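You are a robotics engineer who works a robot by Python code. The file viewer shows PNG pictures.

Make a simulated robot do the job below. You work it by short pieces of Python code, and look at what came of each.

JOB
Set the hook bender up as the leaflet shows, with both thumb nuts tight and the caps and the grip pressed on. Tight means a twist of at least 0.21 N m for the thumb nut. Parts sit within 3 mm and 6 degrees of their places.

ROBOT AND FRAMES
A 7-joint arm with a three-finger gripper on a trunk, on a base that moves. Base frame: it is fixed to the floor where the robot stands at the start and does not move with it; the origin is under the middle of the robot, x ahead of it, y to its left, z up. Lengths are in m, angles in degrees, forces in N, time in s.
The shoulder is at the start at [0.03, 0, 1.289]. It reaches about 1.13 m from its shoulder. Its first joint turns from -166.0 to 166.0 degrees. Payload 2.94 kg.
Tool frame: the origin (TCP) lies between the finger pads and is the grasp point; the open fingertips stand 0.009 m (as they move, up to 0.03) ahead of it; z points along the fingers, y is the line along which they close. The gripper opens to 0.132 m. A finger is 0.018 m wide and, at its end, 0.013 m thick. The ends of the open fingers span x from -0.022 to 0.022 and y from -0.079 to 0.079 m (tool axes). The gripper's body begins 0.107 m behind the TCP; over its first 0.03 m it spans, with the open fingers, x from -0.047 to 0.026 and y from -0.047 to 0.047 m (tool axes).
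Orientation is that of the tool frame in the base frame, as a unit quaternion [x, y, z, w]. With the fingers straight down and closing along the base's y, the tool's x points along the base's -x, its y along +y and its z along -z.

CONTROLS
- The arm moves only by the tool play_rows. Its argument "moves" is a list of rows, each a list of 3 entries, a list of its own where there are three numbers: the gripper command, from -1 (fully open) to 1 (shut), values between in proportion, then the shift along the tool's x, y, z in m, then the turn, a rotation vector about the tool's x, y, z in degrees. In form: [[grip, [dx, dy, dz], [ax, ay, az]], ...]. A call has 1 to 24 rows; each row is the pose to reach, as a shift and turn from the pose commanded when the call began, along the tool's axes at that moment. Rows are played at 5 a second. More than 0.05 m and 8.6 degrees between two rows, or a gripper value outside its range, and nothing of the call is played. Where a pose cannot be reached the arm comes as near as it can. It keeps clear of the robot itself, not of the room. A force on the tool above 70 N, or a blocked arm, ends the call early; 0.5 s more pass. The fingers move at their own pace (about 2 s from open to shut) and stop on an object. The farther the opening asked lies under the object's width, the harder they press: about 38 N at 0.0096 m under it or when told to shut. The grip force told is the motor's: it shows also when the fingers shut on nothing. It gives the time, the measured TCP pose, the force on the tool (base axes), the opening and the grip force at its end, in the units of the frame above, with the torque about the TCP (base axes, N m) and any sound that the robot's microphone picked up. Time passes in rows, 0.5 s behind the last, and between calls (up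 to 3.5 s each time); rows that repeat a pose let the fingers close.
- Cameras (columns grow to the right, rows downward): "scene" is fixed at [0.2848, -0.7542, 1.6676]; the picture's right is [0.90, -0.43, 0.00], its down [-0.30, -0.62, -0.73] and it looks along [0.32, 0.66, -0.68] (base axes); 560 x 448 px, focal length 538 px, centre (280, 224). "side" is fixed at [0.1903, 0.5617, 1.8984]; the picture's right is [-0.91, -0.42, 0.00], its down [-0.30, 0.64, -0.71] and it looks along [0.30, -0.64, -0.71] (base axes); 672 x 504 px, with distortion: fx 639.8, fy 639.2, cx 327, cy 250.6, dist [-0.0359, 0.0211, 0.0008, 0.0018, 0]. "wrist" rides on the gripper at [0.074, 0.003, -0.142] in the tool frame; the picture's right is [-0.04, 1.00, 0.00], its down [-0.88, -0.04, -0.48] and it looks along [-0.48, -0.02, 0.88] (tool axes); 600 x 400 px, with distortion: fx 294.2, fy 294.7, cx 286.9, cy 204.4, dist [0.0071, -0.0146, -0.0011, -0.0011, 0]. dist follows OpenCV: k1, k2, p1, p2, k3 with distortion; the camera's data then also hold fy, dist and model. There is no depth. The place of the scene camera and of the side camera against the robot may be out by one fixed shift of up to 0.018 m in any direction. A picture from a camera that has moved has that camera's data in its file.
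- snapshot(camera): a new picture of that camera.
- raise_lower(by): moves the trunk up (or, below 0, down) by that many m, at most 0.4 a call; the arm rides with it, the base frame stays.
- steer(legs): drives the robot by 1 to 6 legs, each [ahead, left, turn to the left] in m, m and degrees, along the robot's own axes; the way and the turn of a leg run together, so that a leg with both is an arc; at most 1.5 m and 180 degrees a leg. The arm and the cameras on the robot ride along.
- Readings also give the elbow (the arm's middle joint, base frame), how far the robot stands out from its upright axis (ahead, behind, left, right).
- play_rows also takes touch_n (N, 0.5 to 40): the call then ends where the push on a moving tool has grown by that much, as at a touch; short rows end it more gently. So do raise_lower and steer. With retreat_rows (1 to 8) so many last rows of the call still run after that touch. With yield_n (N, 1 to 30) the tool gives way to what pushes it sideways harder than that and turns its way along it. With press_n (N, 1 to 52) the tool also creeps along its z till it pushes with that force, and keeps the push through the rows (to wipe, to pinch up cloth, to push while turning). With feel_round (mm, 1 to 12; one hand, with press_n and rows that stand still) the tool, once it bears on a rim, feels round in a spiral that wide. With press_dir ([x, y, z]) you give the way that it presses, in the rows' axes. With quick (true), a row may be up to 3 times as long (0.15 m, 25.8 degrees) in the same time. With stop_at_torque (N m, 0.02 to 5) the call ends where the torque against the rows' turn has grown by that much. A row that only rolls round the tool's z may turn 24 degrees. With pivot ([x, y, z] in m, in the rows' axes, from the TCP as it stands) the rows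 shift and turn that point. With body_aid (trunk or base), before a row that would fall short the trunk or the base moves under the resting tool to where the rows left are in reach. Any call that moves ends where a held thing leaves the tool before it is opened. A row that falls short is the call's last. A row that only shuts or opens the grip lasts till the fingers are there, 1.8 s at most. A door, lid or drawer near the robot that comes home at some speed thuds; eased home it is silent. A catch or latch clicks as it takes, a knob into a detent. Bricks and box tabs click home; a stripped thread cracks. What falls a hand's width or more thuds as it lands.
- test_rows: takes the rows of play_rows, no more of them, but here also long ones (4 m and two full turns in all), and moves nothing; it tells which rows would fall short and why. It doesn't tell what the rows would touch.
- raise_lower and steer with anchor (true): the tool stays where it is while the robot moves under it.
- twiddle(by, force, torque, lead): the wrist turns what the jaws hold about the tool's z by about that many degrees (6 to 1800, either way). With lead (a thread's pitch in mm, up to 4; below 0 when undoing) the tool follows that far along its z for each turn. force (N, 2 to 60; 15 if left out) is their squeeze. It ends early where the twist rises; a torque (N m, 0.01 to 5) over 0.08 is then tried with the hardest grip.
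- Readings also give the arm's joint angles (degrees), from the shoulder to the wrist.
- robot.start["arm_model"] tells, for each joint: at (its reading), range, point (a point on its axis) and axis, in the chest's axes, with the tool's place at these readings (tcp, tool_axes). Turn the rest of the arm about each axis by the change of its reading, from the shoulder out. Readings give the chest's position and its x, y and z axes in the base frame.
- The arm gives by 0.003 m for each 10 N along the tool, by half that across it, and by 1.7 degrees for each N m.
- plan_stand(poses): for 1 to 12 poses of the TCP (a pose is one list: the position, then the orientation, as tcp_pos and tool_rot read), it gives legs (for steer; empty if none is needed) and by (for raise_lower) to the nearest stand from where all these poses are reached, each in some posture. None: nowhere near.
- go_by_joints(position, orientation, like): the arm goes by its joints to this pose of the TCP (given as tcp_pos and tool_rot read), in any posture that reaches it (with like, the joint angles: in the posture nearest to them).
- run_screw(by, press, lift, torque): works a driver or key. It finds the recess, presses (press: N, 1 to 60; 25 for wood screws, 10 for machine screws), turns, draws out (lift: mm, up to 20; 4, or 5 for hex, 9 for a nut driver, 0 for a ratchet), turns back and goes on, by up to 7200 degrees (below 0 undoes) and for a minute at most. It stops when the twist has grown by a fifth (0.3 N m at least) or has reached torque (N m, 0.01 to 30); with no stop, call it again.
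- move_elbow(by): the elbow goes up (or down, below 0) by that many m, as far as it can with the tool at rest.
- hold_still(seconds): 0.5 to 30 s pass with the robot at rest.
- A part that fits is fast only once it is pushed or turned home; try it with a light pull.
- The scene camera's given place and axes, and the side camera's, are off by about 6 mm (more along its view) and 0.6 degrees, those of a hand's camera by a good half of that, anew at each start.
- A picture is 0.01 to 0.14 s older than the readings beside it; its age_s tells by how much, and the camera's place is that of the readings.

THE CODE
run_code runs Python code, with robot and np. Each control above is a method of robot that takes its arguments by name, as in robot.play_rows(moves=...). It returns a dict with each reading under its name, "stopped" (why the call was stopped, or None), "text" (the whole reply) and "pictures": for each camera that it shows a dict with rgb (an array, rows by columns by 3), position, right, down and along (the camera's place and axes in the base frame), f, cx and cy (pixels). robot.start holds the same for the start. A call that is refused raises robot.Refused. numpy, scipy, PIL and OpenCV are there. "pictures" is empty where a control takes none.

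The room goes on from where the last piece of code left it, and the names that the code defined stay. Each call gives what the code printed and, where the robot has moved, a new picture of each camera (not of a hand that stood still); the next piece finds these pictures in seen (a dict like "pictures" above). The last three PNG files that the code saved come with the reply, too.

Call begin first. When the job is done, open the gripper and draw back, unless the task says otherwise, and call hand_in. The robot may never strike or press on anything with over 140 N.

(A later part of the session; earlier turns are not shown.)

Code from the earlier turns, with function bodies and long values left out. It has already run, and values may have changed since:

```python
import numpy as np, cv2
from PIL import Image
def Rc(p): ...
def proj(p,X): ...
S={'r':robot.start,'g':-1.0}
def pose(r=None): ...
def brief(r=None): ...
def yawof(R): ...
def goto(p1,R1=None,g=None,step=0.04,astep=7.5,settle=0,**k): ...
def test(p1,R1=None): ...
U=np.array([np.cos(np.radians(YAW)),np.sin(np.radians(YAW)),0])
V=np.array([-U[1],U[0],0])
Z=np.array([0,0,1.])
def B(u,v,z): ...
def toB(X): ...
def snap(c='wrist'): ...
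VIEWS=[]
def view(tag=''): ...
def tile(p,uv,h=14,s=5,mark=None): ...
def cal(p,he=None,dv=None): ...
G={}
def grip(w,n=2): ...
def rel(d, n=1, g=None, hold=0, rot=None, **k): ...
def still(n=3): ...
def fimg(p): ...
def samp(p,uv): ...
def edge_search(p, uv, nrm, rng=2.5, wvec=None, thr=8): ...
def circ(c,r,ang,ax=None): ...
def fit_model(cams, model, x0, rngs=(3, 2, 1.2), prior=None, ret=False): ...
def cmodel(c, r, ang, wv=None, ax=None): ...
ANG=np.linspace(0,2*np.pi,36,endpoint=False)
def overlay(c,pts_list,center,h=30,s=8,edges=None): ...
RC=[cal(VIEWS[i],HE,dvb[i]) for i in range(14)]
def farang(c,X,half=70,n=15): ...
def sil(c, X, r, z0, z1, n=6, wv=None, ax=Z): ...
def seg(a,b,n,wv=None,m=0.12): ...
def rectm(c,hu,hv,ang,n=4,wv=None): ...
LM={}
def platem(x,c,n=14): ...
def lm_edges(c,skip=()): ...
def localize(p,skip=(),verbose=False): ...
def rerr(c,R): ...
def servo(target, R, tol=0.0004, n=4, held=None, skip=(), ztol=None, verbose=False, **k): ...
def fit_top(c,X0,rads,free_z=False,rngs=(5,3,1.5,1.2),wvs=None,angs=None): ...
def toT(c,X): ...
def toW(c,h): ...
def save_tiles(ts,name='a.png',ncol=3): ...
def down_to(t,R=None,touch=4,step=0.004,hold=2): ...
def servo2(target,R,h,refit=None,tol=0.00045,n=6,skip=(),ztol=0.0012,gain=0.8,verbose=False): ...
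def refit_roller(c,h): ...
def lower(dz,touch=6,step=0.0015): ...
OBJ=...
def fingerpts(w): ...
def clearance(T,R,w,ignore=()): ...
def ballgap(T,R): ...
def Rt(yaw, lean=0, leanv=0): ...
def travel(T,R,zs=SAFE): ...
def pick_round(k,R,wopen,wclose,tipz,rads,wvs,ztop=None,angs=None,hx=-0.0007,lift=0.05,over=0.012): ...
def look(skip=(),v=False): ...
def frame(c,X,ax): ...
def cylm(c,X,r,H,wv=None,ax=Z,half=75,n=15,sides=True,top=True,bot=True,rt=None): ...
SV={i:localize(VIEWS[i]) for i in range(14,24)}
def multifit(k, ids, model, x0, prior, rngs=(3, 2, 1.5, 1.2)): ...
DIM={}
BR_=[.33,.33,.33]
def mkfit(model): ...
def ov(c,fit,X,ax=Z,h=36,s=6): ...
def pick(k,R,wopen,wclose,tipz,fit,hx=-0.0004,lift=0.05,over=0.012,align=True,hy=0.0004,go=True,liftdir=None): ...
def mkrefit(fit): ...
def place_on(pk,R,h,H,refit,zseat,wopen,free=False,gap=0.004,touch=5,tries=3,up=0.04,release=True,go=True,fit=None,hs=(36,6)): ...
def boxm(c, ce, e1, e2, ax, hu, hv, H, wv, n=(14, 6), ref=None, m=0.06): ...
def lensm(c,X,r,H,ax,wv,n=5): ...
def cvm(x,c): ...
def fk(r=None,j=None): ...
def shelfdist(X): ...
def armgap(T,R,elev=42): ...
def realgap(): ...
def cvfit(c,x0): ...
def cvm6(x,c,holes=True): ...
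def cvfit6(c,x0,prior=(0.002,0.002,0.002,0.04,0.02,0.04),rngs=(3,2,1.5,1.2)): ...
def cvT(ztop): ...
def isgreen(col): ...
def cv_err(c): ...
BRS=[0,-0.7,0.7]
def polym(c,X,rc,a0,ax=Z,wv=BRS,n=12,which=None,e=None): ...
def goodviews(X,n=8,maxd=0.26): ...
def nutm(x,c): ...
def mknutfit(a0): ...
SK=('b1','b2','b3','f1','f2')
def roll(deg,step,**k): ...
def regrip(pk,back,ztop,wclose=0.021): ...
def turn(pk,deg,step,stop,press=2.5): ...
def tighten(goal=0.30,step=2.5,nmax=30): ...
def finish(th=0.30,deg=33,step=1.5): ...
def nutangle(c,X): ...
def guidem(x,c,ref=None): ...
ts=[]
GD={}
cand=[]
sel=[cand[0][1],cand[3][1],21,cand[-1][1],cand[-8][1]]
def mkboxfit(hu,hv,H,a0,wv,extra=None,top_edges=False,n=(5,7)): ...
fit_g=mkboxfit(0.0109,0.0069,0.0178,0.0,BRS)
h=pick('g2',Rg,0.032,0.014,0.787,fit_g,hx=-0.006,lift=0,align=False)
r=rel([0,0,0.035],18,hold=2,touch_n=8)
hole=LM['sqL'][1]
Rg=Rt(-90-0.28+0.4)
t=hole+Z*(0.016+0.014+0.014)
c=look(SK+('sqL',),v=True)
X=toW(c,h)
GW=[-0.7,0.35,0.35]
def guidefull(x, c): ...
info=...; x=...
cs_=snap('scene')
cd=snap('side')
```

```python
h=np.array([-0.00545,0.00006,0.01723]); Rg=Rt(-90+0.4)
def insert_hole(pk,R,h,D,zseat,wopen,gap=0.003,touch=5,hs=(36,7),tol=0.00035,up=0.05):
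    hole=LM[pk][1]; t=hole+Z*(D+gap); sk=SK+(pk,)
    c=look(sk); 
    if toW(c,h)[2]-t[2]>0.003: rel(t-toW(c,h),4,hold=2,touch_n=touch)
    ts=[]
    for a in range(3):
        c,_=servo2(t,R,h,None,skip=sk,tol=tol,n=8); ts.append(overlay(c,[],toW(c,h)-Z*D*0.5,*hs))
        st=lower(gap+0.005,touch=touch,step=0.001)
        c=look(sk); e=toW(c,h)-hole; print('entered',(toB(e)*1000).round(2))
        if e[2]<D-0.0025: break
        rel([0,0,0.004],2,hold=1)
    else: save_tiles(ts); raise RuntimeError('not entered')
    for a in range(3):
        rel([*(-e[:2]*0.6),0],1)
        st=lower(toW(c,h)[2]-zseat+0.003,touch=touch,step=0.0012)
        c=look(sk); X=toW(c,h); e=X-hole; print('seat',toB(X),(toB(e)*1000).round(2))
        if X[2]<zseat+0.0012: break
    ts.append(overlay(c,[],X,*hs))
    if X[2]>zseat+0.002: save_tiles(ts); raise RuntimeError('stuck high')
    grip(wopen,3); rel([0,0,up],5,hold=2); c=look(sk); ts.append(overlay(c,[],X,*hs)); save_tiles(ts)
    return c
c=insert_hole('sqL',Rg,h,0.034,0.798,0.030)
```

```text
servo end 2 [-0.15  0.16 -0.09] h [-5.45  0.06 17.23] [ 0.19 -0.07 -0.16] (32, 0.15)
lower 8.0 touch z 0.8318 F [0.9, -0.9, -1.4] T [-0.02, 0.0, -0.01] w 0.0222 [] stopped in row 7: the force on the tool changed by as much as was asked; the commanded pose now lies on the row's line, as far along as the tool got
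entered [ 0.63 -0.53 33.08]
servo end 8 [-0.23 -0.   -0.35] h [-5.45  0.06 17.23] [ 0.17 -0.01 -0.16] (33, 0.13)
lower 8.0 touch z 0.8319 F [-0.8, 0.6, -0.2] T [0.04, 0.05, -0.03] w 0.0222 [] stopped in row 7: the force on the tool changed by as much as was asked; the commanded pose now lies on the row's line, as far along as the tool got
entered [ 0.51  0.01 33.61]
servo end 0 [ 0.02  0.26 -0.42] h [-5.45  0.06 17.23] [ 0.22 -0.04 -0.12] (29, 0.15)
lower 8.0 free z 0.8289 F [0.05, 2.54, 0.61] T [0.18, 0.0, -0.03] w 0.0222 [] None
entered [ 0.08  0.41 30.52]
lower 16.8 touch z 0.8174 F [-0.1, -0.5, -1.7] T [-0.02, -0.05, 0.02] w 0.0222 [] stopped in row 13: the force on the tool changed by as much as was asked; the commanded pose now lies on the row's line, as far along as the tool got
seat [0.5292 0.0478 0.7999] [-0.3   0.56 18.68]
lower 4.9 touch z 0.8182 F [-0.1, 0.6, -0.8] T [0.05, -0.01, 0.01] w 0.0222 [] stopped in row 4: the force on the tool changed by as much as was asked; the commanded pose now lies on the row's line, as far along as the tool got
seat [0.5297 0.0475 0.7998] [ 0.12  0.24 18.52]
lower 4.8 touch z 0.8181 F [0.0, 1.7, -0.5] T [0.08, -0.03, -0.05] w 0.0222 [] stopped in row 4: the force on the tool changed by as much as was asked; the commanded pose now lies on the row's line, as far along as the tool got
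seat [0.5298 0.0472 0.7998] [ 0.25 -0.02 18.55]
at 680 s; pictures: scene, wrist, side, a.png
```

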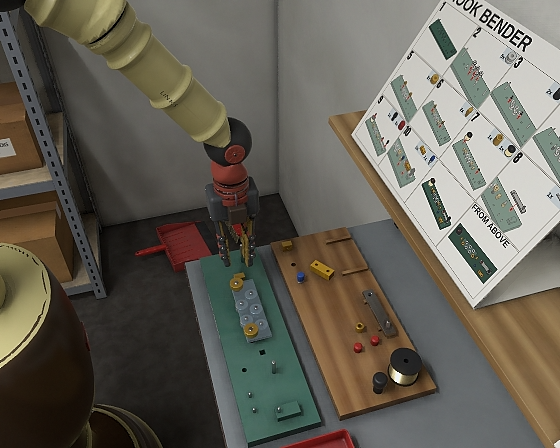

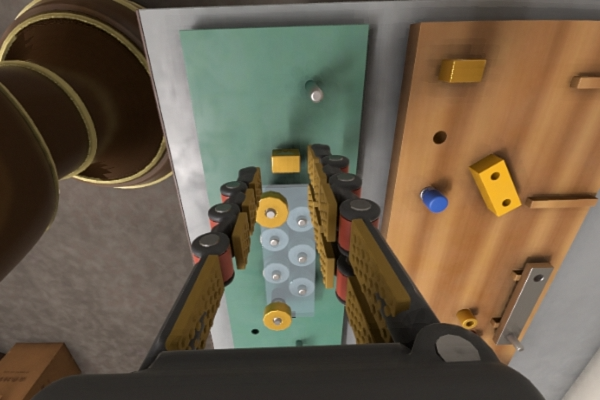

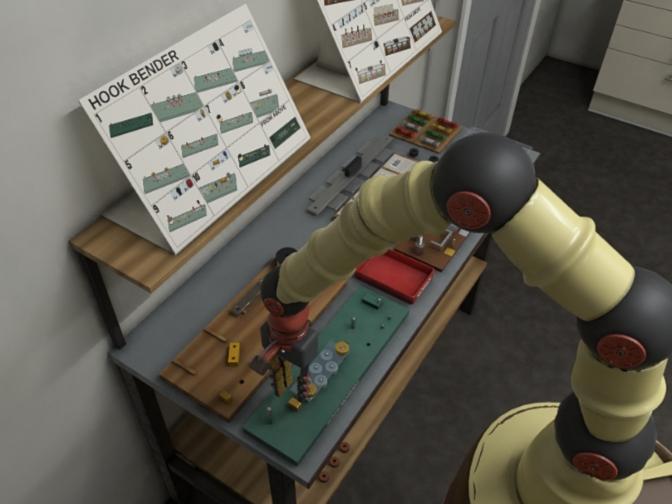

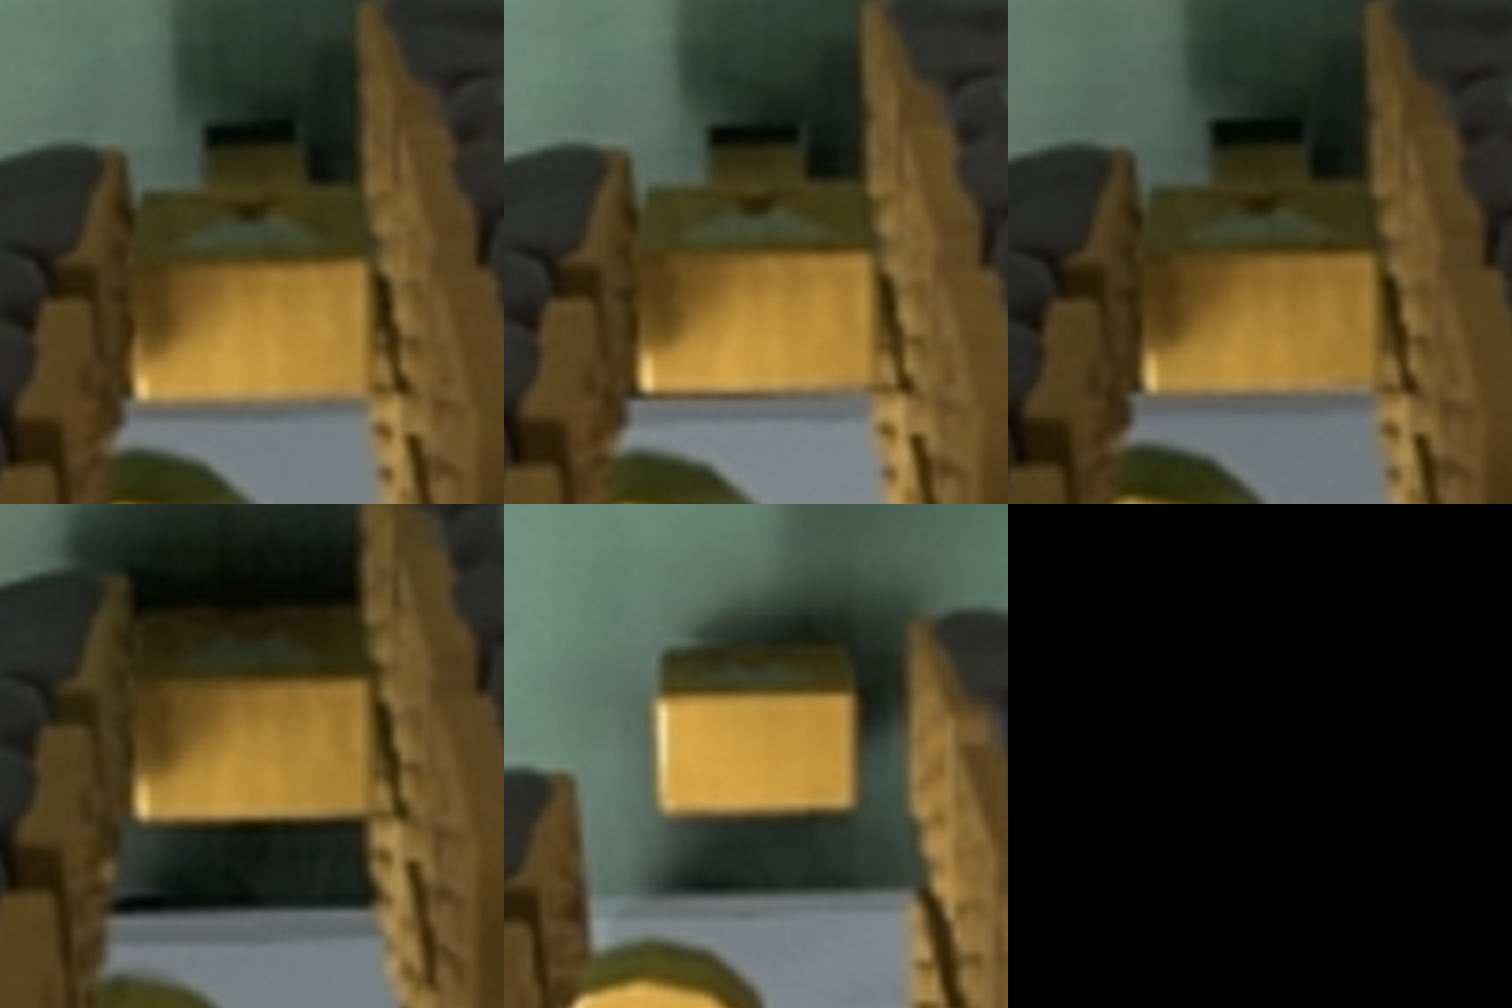

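```python
OBJ['GL']=(toB(LM['sqL'][1])[:2],0.012,0.80); SQL=LM.pop('sqL')
fit_g=mkboxfit(0.0109,0.0069,0.0178,0.01,BRS)
Rg=Rt(-90+0.5)
h=pick('g1',Rg,0.032,0.011,0.787,fit_g,hx=0.0065,lift=0,align=False)
r=rel([0,0,0.035],18,hold=2,touch_n=8); brief(); print(r['text'].split('\n')[-1])
hole=LM['sqR'][1]; Rg=Rt(-90-0.1)
t=hole+Z*(0.0335+0.012)
travel(t-Rg.apply(h),Rg)
c=look(SK+('sqR',),v=True); X=toW(c,h); S['gz']=X[2]
x,info=fit_model([c],guidefull,np.r_[X[:2],-0.005,0.0172,0.0048,0.0335],rngs=(2.5,1.5,1.2),prior=[0.001,0.001,0.03,0.0005,0.0003,0.0007]); print(toT(c,np.r_[x[:2],X[2]])*1000,np.degrees(x[2]),x[3:]*1000,info)
save_tiles([overlay(c,[q[0] for q in guidefull(x,c)]+[q[0] for q in rectm(hole,0.0052,0.0052,-0.005)],X-Z*0.015,h=36,s=11)])
```

```text
clear ['38.1', 'yb1', '6.5'] ball 54.0 56.4
seen [0.6545 0.1092 0.7986] (9, 0.06, -0.01)
servo end 2 [-0.64  0.1   0.21] h [ 6.5  0.4 16.9] [ 0.09 -0.04 -0.15] (0, 0)
down [-0.54 -0.12  0.82] (18, 0.05, 0.22)
t=690.7 p [0.6623 0.0055 0.8154] z [-0.002 -0.004 -1.   ] yaw -97.7 F [0.2, -0.1, -1.3] T [0.01, 0.02, 0.0] w 0.0219 36.8 stop None
held [ 6.42 -0.19 16.36] (5, 0.0, 0.22)
t=694.9 p [0.6621 0.0054 0.8515] z [-0.002 -0.004 -1.   ] yaw -97.7 F [-0.7, -0.1, -0.4] T [-0.01, -0.01, 0.0] w 0.0219 36.4 stop None
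chest axes: [[1.0, 0.0, -0.0056], [0.0, 1.0, -0.001], [0.0056, 0.001, 1.0]]
(41, 0.07, [-0.44, 0.45, -0.03], [0.01, 0.01, -0.0]) ['piv', 'plate', 'stop']
[ 6.5111 -0.0555 16.3645] 0.5405632199317868 [16.3642  4.7863 33.5   ] (21, 0.06)
at 700 s; pictures: scene, wrist, side, a.png
```

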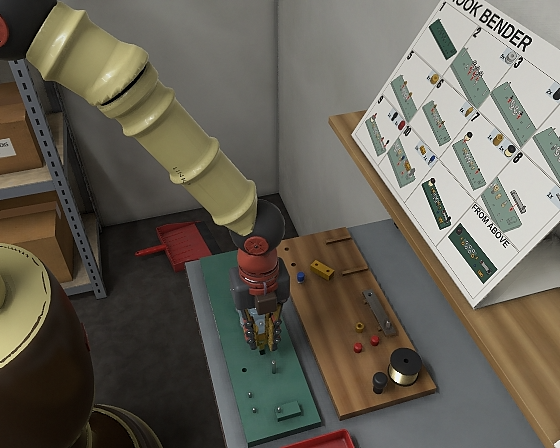

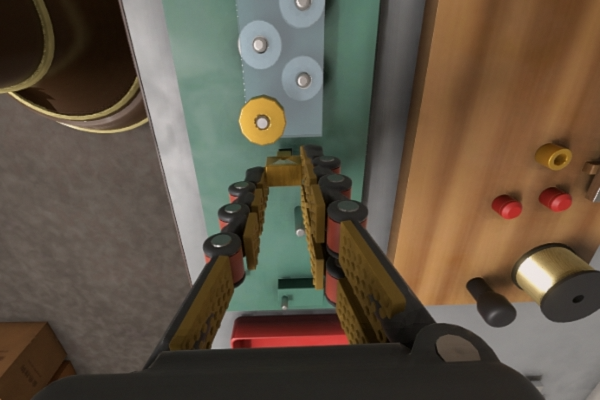

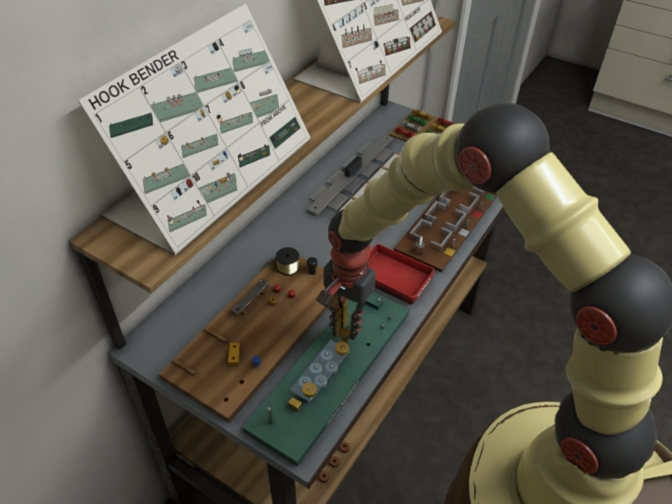

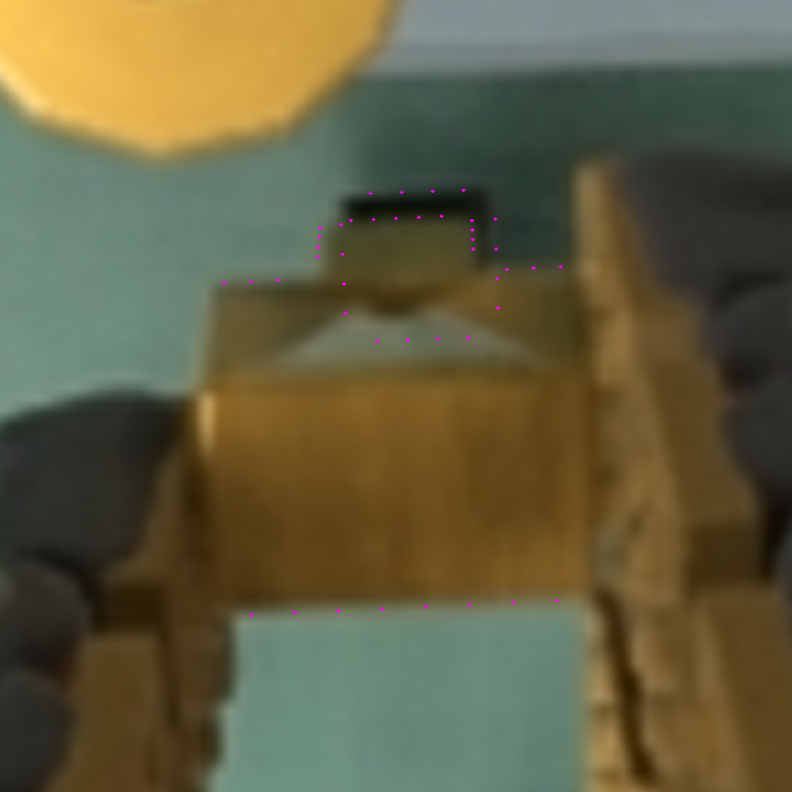

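```python
h=np.array([0.0065,0.00027,0.01637])
c=insert_hole('sqR',Rt(-90-0.7),h,0.0338,0.7993,0.030)
```

```text
servo end 4 [-0.01 -0.34  0.73] h [ 6.5   0.27 16.37] [0.04 0.18 0.1 ] (45, 0.09)
lower 8.0 free z 0.8254 F [2.65, -0.57, -0.35] T [0.0, -0.12, 0.01] w 0.0219 [] None
entered [-0.45  0.22 28.62]
lower 13.5 touch z 0.8157 F [0.5, -0.4, -0.7] T [-0.01, 0.0, 0.02] w 0.0219 [] stopped in row 12: the force on the tool changed by as much as was asked; the commanded pose now lies on the row's line, as far along as the tool got
seat [ 0.5285 -0.1382  0.7982] [-0.21  0.05 16.99]
at 712 s; pictures: scene, wrist, side, a.png
```

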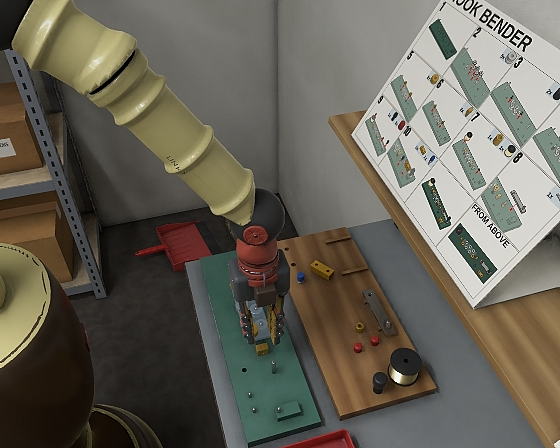

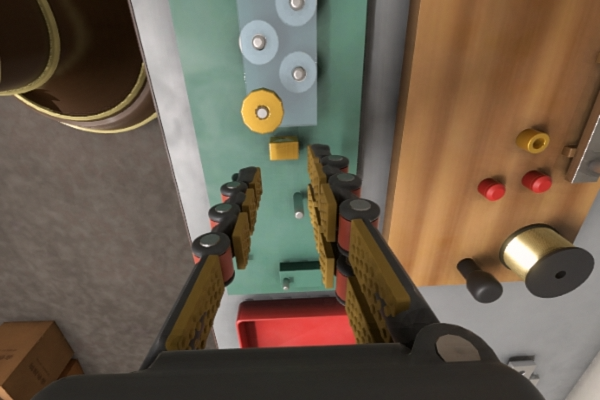

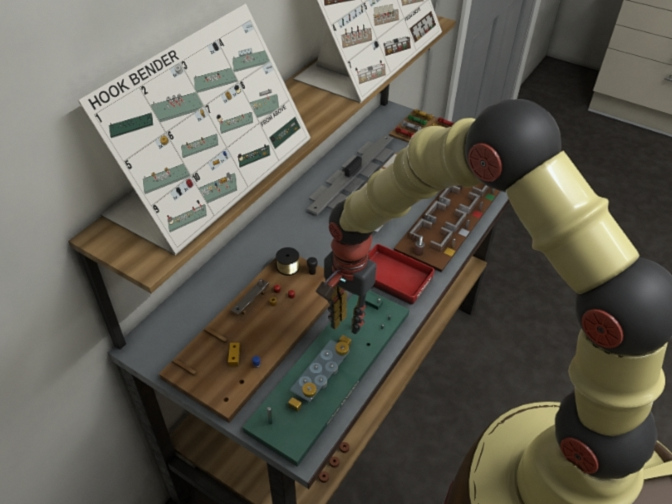

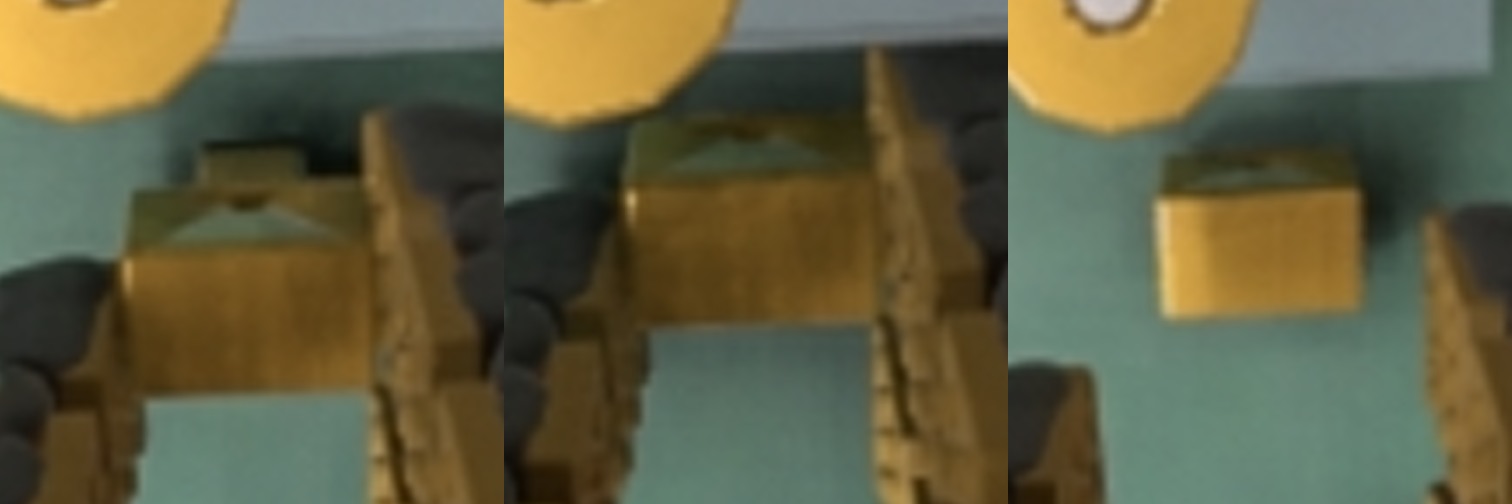

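```python
OBJ['GR']=(toB(LM['sqR'][1])[:2],0.012,0.80); SQR=LM.pop('sqR')
ts=[]
m=lambda x,c:[cmodel(x[:3],x[3],ANG,BRS),cmodel(x[:3],x[4],ANG[::2],[.5,.5,0])]
x,t_=multifit('bush',[15,16,17,18,22,23][:5],m,np.r_[B(0.7243,-0.145,0.795),0.0073,0.0042],[0.002]*3+[0.001]*2); DIM['bush']=x; ts.append(t_)
def splm(x,c): return [cmodel(x[:3],x[3],ANG,None),cmodel(x[:3],x[4],ANG[::2],BR_)]+cylm(c,x[:3],x[3],x[5],BR_,top=False,sides=False,half=60)
cams=[16,17,0]; SV[0]=RC[0]
x,info=fit_model([SV[i] for i in cams],splm,np.r_[G['spl'],0.025,0.004,0.04],rngs=(4,2.5,1.5,1.2)); DIM['spl']=x; print(toB(x[:3]),x[3:]*1000,info)
Image.fromarray(np.vstack(ts)).save('a.png')
save_tiles([overlay(SV[i],[q[0] for q in splm(x,SV[i])],x[:3]-Z*0.02,h=60,s=4) for i in cams],'b.png')
```

```text
bush [ 0.7239 -0.1444  0.7948] [7.97 4.22] (246, 0.11)
[ 0.7626 -0.256   0.8212] [28.0967  4.2569 37.7608] (181, 0.35)
at 712 s; pictures: a.png, b.png
```

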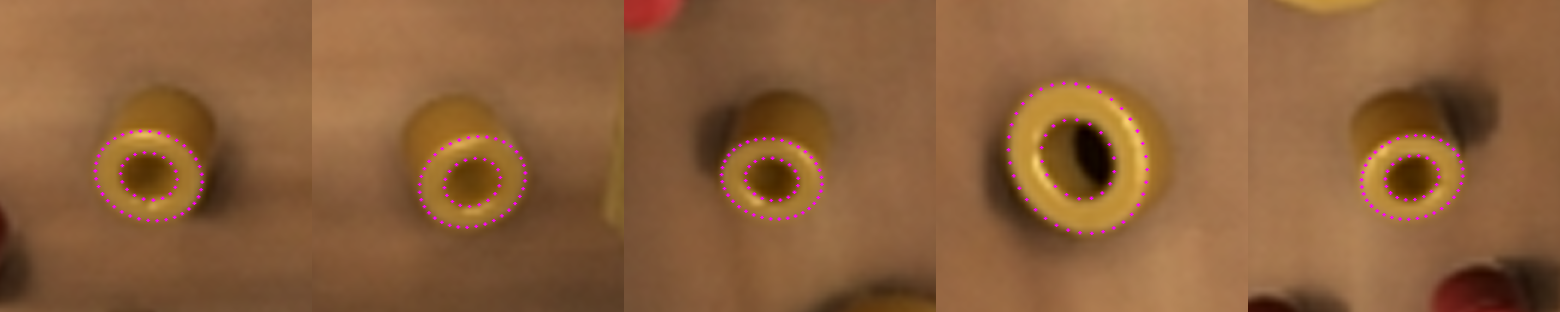

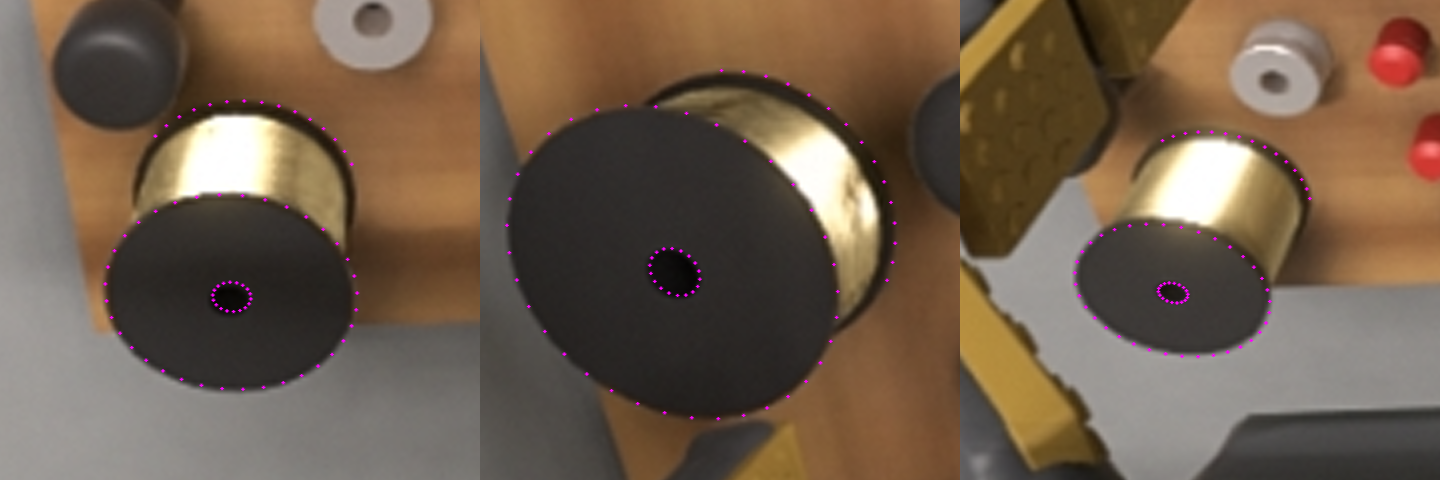

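```python
G['bush']=DIM['bush'][:3].copy()
fit_b=mkfit(lambda c,X,ax:[cmodel(X,0.00795,ANG,BRS,frame(c,X,ax)),cmodel(X,0.0042,ANG[::2],[.5,.5,0],frame(c,X,ax))])
OBJ['bat3']=(np.array([0.759,-0.153]),0.004,0.789)
Rb=Rt(85,5.5)
h=pick('bush',Rb,0.027,0.009,0.7848,fit_b,hx=0,hy=0.0003); print(realgap())
```

```text
clear ['4.1', 'bat3', '1.7'] ball 11.3 14.2
seen [ 0.7242 -0.144   0.7948] (31, 0.11)
servo end 2 [ 0.    0.39 -0.87] h [ 0.    0.3  18.46] [ 0.17  0.07 -0.16] (0, 0)
down [-0.22 -1.26  0.35] (40, 0.16)
Traceback (most recent call last):
  File "code32", line 5, in look
    c=localize(p,skip,v)
  File "code22", line 42, in localize
    dv=least_squares(res,dv,x_scale=1e-3,max_nfev=20).x
       ~~~~~~~~~~~~~^^^^^^^^^^^^^^^^^^^^^^^^^^^^^^^^^
  File "code22", line 40, in res
    r=((proj(cal(p,HE,d),PP)-EE)*NN).sum(1)/WW
        ~~~~^^^^^^^^^^^^^^^^
  File "code2", line 16, in proj
    return cv2.projectPoints(Xc,np.zeros(3),np.zeros(3),K,d)[0][:,0,:]
           ~~~~~~~~~~~~~~~~~~~~~~~~~~~~~~~~~~~~~~~~~~~~~~~~~~~~^^^^^^^
TypeError: 'NoneType' object is not subscriptable
at 725 s; pictures: scene, wrist, side
```

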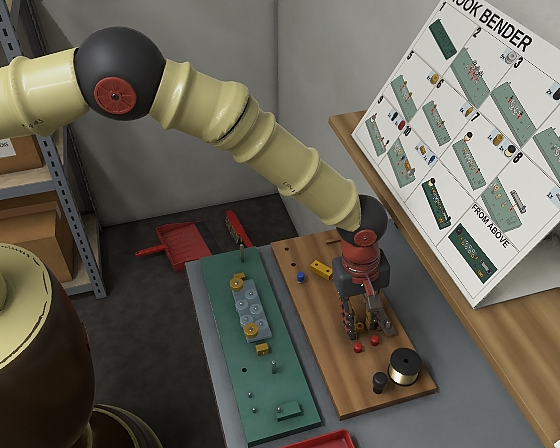

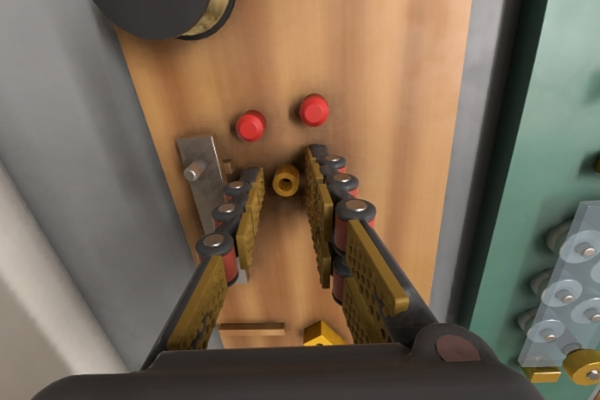

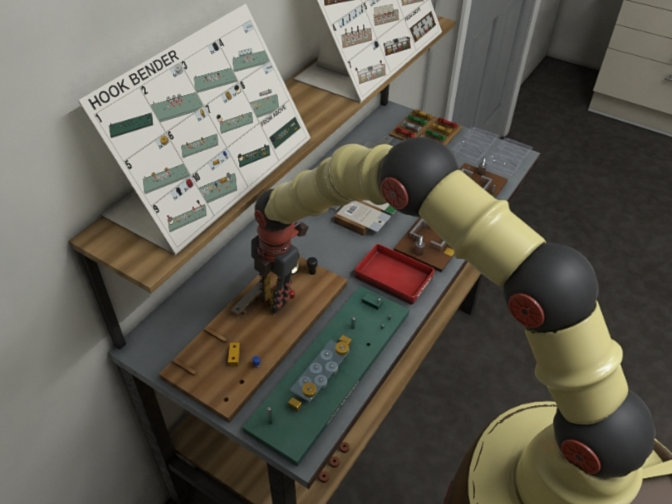

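```python
def look(skip=(),v=False):
    p=view()
    try:
        c=localize(p,tuple(skip)+SK,v)
        if c['info'][0]<20: raise ValueError
    except (ValueError,TypeError) as e:
        c=cal(p); c['info']=(0,0); c['used']=[]
    S['c']=c; return c
c=look(); X1,info=fit_b(c,G['bush']); print(toT(c,X1)*1000,info); ts=[ov(c,fit_b,X1)]
grip(0.009,4); brief(); S['axT']=np.array([0,0,-1.])
c=look(); ax=c['R'].apply(S['axT']); X2,info=fit_b(c,X1,ax); h=toT(c,X2); print(h*1000,info); ts.append(ov(c,fit_b,X2,ax))
rel([0,0,0.05],5,hold=1); brief()
c=look(); ax=c['R'].apply(S['axT']); X2,info=fit_b(c,toW(c,h),ax); h=toT(c,X2); print(h*1000,info)
ts.append(overlay(c,[circ(X2,0.008,ANG,frame(c,X2,ax)),circ(X2-ax*0.014,0.008,ANG,frame(c,X2,ax))],X2,36,6)); save_tiles(ts); OBJ.pop('bush')
```

```text
[-0.1524  0.6426 17.7478] (42, 0.23)
t=726.6 p [ 0.6951 -0.2481  0.8123] z [ 0.093 -0.015 -0.996] yaw 76.8 F [0.5, 0.4, 0.4] T [-0.01, 0.01, 0.01] w 0.0143 18.4 stop None
[-0.6921  1.1796 17.4173] (20, 0.15)
t=728.2 p [ 0.6931 -0.2486  0.8611] z [ 0.093 -0.015 -0.996] yaw 76.8 F [-0.1, 0.7, 0.2] T [0.0, 0.02, 0.0] w 0.0143 18.2 stop None
[-0.766   1.1446 17.421 ] (11, 0.08)
at 728 s; pictures: scene, wrist, side, a.png
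```

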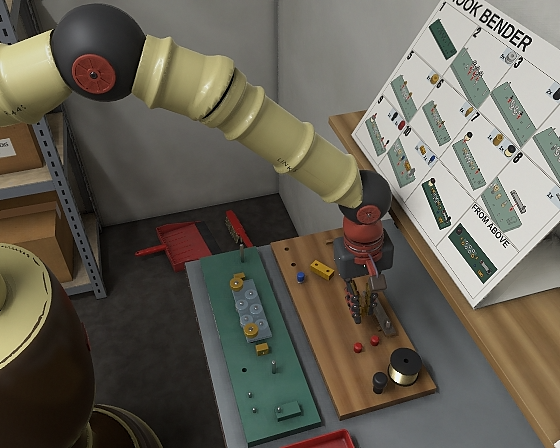

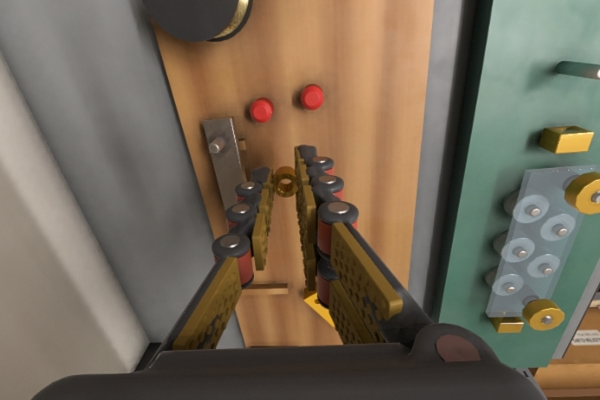

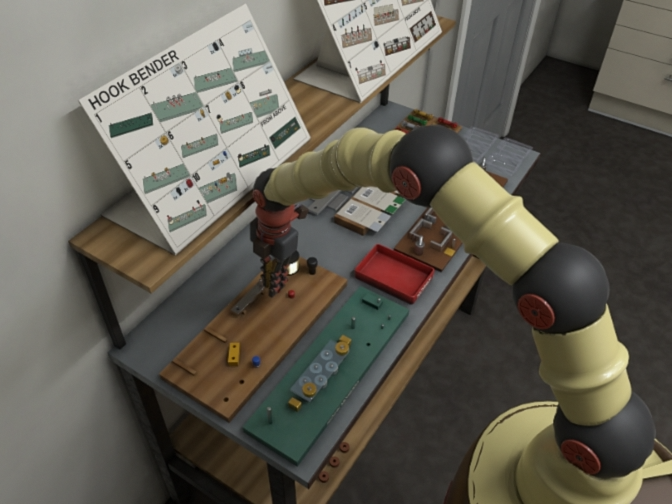

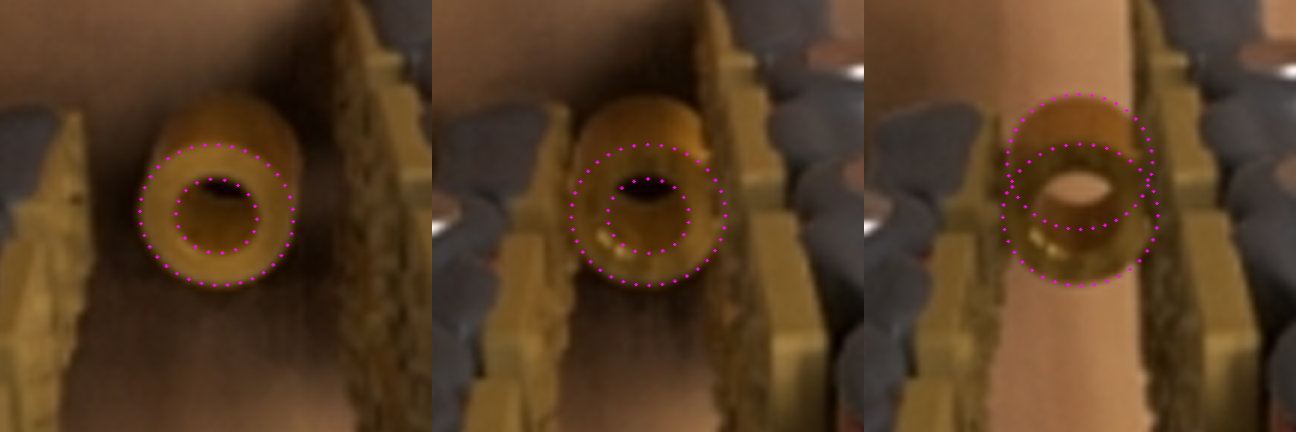

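```python
fit_bh=mkfit(lambda c,X,ax:cylm(c,X,0.0079,0.014,None,ax,half=50,sides=False))
p,R=pose(); goto(p+B(-0.05,0,0.02),R); S['ts']=[]
c=place_on('piv',Rt(20),h,0.0145,mkrefit(fit_bh),0.7952,0.024,fit=fit_bh,up=0.05)
OBJ['Bush']=(toB(LM['piv'][1])[:2],0.008,0.7955)
```

```text
servo end 1 [-0.03  0.01 -0.39] h [-0.66  1.01 17.42] [0.08 0.21 0.01] (111, 0.11)
lower 8.0 free z 0.8445 F [0.06, -0.21, 0.05] T [-0.02, -0.02, -0.03] w 0.0143 [] None
entered [-0.38 -0.2  10.9 ]
lower 20.0 free z 0.8237 F [0.45, 0.18, -0.2] T [0.03, 0.01, 0.04] w 0.0143 [] None
seat [ 0.5378 -0.1854  0.8062] [ 0.53 -0.23 -8.52]
lower 14.0 touch z 0.8123 F [2.6, 1.8, -0.3] T [0.04, -0.03, 0.02] w 0.0143 [] stopped in row 11: the force on the tool changed by as much as was asked; the commanded pose now lies on the row's line, as far along as the tool got
seat [ 0.5379 -0.1854  0.7949] [  0.64  -0.23 -19.81]
at 745 s; pictures: scene, wrist, side, a.png
```

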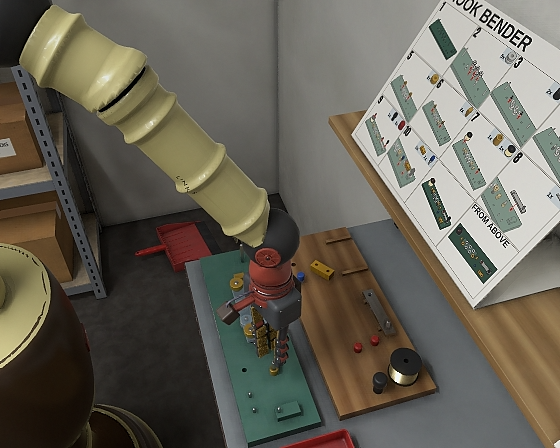

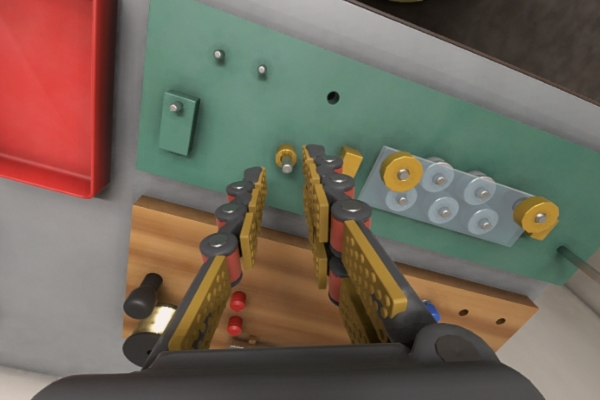

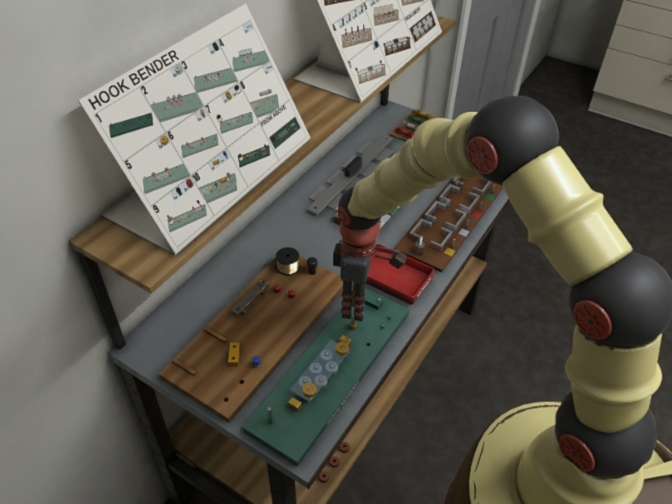

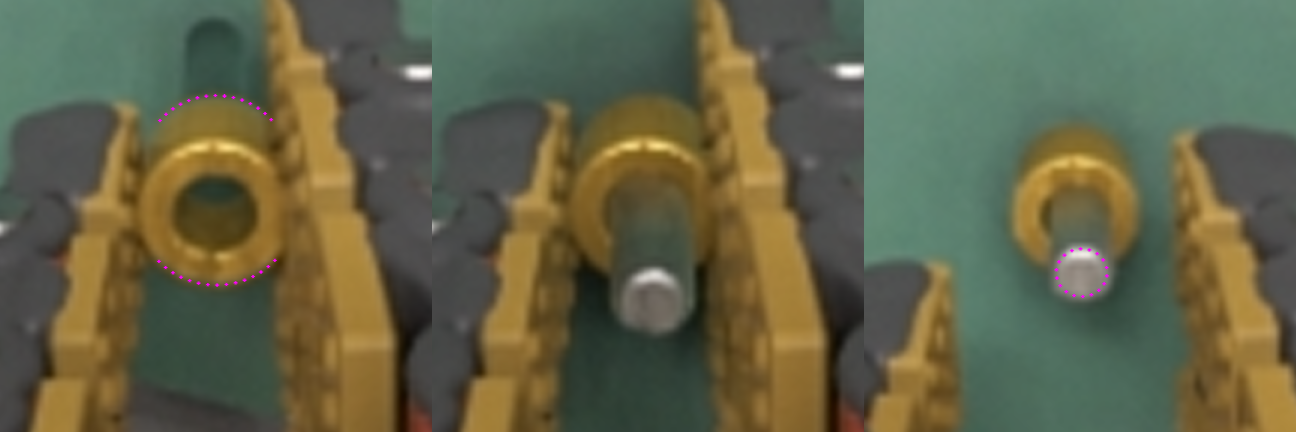

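```python
cams=[]
for (u,v,z,yw) in [(0.55,-0.06,0.89,0),(0.55,0.04,0.885,-90),(0.55,0.03,0.885,0),(0.55,0.11,0.885,0),(0.55,0.06,0.885,80)]:
    goto(B(u,v,z),Rt(yw),settle=2); cams.append(look(('spool',),v=True))
x,info=fit_model(cams[1:],lambda x,c:[cmodel(x[:3],x[3],ANG[::2],wv=[-1,0,0])],np.r_[LM['spool'][1],0.0031],rngs=(2,1.5,1.2)); print('spool pin',toB(x[:3]),x[3]*2000,info,toB(LM['spool'][1]))
SPP=x
ts=[np.hstack([overlay(c,[circ(x[:3],x[3],ANG[::2])],x[:3],h=26,s=6) for c in cams])]
for k,X0 in (('GL',SQL[1]),('GR',SQR[1])):
    X0=np.r_[X0[:2],0.799]
    m=lambda x,c:rectm(x[:3],0.0107,0.0067,x[3],n=4,wv=[-0.7,-0.3,0])
    x,info=fit_model(cams,m,np.r_[X0,0],rngs=(2.5,1.5,1.2)); print(k,toB(x[:3]),np.degrees(x[3]),info); G[k]=x
    ts.append(np.hstack([overlay(c,[q[0] for q in m(x,c)],x[:3],h=26,s=6) for c in cams]))
Image.fromarray(np.vstack(ts)).save('a.png')
```

```text
(132, 0.09, [0.35, -0.04, -0.42], [-0.05, -0.03, -0.08]) ['piv', 'plate', 'rnd', 'stop', 'y1', 'y2']
(56, 0.14, [0.05, 0.18, 0.02], [-0.02, 0.0, -0.02]) ['plate', 'rnd']
(70, 0.11, [-0.49, -0.12, 0.25], [-0.02, 0.02, 0.04]) ['plate', 'rnd']
(41, 0.13, [-0.31, -1.03, -0.1], [-0.04, 0.01, 0.01]) ['plate']
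(25, 0.12, [-0.86, 0.2, -0.11], [0.01, 0.03, -0.01]) ['plate']
spool pin [0.5498 0.1013 0.8327] 6.27238040023435 (69, 0.2) [0.55   0.1016 0.8325]
GL [0.5297 0.047  0.7986] -0.02922952872812056 (80, 0.17)
GR [ 0.5281 -0.1379  0.7989] 0.2693009628015079 (43, 0.12)
at 757 s; pictures: scene, wrist, side, a.png
```

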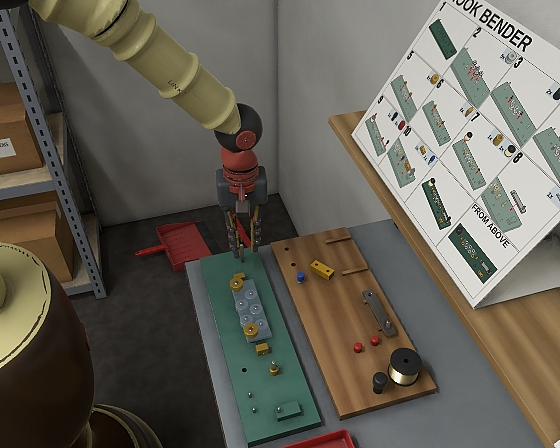

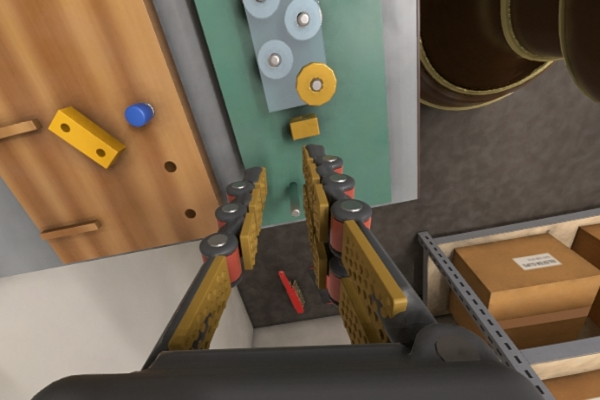

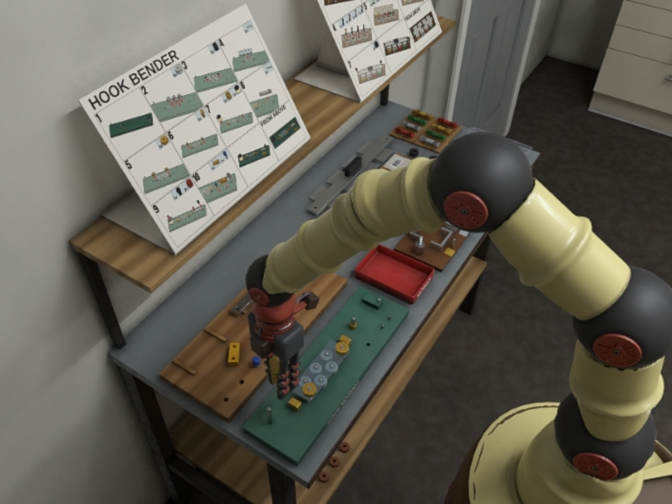

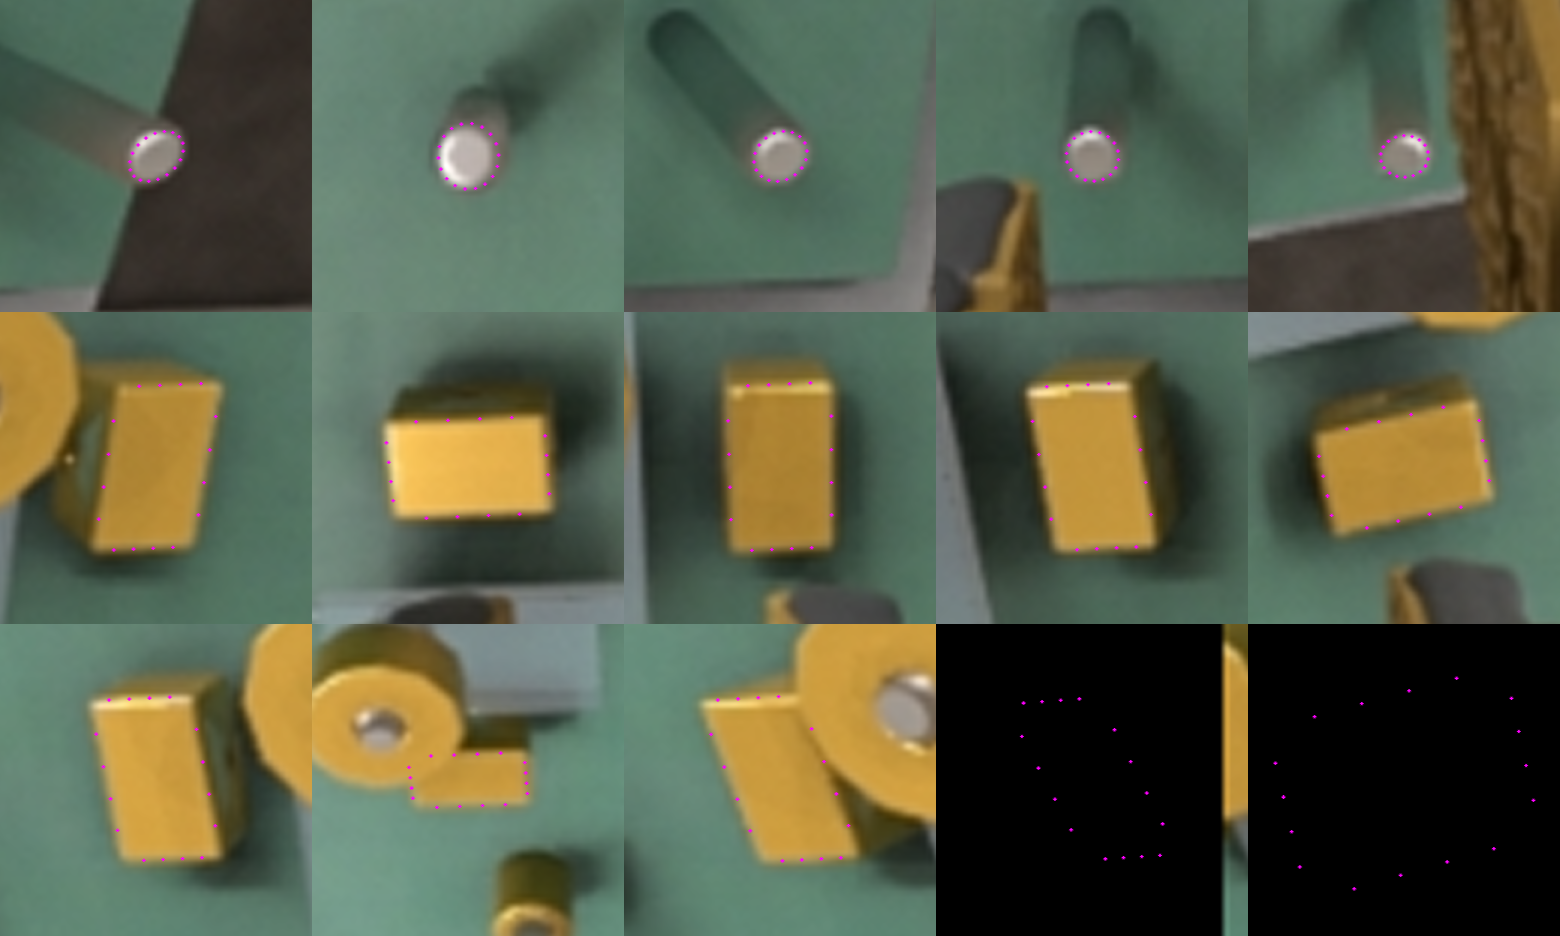

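```python
LM['spool']=('pin',SPP[:3]*0.7+LM['spool'][1]*0.3,0.0031)
EXTRA=[]
for k,pk in (('NL','stL'),('NR','stR')):
    best=None
    for a0 in np.radians([0,8,15,22]):
        m=lambda x,c:polym(c,x[:3],x[3],x[4],wv=[-0.7,-0.3,0.0])
        x,info=fit_model(cams[:4] if k=='NL' else cams[:3],m,np.r_[LM[pk][1][:2],0.817,0.0139,a0],rngs=(2,1.5,1.2))
        if best is None or info[1]<best[1][1]: best=(x,info)
    x=best[0]; print(k,toB(x[:3]),x[3],np.degrees(x[4])%30,best[1]); G[k]=x
    e=polym(None,x[:3],x[3],x[4],wv=[-0.7,-0.3,0.0]); EXTRA.append((k,np.vstack([q[0] for q in e]),np.vstack([q[1] for q in e]),[-0.7,-0.3,0],None))
for k in ('GL','GR'):
    x=G[k]; e=rectm(x[:3],0.0108,0.0068,x[3],n=4); EXTRA.append((k,np.vstack([q[0] for q in e]),np.vstack([q[1] for q in e]),[-0.7,-0.3,0],None))
_lm_edges=lm_edges
def lm_edges(c,skip=()): return _lm_edges(c,skip)+[e for e in EXTRA if e[0] not in skip]
SK=('b1','b2','b3','f1','f2','stL','stR')
for c in cams: localize(VIEWS[[id(v['rgb']) for v in VIEWS].index(id(c['rgb']))],SK,True)
G['spl']=DIM['spl'][:3].copy()
fit_s=mkfit(lambda c,X,ax:[cmodel(X,0.028,ANG,None,frame(c,X,ax)),cmodel(X,0.0043,ANG[::2],BR_,frame(c,X,ax))])
Rs=Rt(0,14.5); hw=np.array([-0.0003,0.0003,0.0150]); T=G['spl']-Rs.apply(hw)
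print(clearance(T,Rs,0.070,('spl',)),ballgap(T,Rs),ballgap(T+Z*0.03,Rs),test(T,Rs))
grip(0.070); goto(B(0.62,-0.1,0.90),Rt(0)); goto(B(0.70,-0.256,0.895),Rs); goto(T+Z*0.03,Rs,step=0.012,settle=2); print(realgap(),S['r']['joint angles'])
c=look(); X,info=fit_s(c,G['spl']); print(toB(X),info,c['info'])
save_tiles([ov(c,fit_s,X,h=80,s=5)])
```

```text
NL [0.5167 0.0145 0.8168] 0.013899953365367774 28.007447683359764 (119, 0.14)
NR [ 0.5162 -0.1054  0.8168] 0.013972149717509746 24.37426621998648 (108, 0.15)
(235, 0.1, [0.35, 0.0, -0.43], [-0.06, -0.02, -0.08]) ['GL', 'GR', 'NL', 'NR', 'piv', 'plate', 'rnd', 'stop', 'y1', 'y2']
(124, 0.14, [0.09, 0.15, 0.15], [-0.01, 0.0, 0.01]) ['GL', 'GR', 'NR', 'plate', 'rnd', 'spool']
(172, 0.11, [-0.57, -0.06, 0.26], [-0.03, 0.01, 0.04]) ['GL', 'GR', 'NL', 'NR', 'plate', 'rnd', 'spool']
(100, 0.12, [-0.32, -1.02, -0.09], [-0.05, 0.01, 0.02]) ['GL', 'NL', 'plate', 'spool']
(86, 0.14, [-0.84, 0.09, 0.24], [0.01, 0.04, -0.04]) ['GL', 'NL', 'plate', 'spool']
(np.float64(18.9), 'c2', np.float64(22.1)) 16.6 25.3 every row is in reach
(np.float64(26.5), array([ 0.6896, -0.2561,  1.126 ]), np.float64(38.5)) [30.0, 37.1, 26.9, 64.4, 9.0, 37.9, -28.1]
[ 0.7631 -0.2567  0.8212] (48, 0.15) (0, 0)
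at 765 s; pictures: scene, wrist, side, a.png
```

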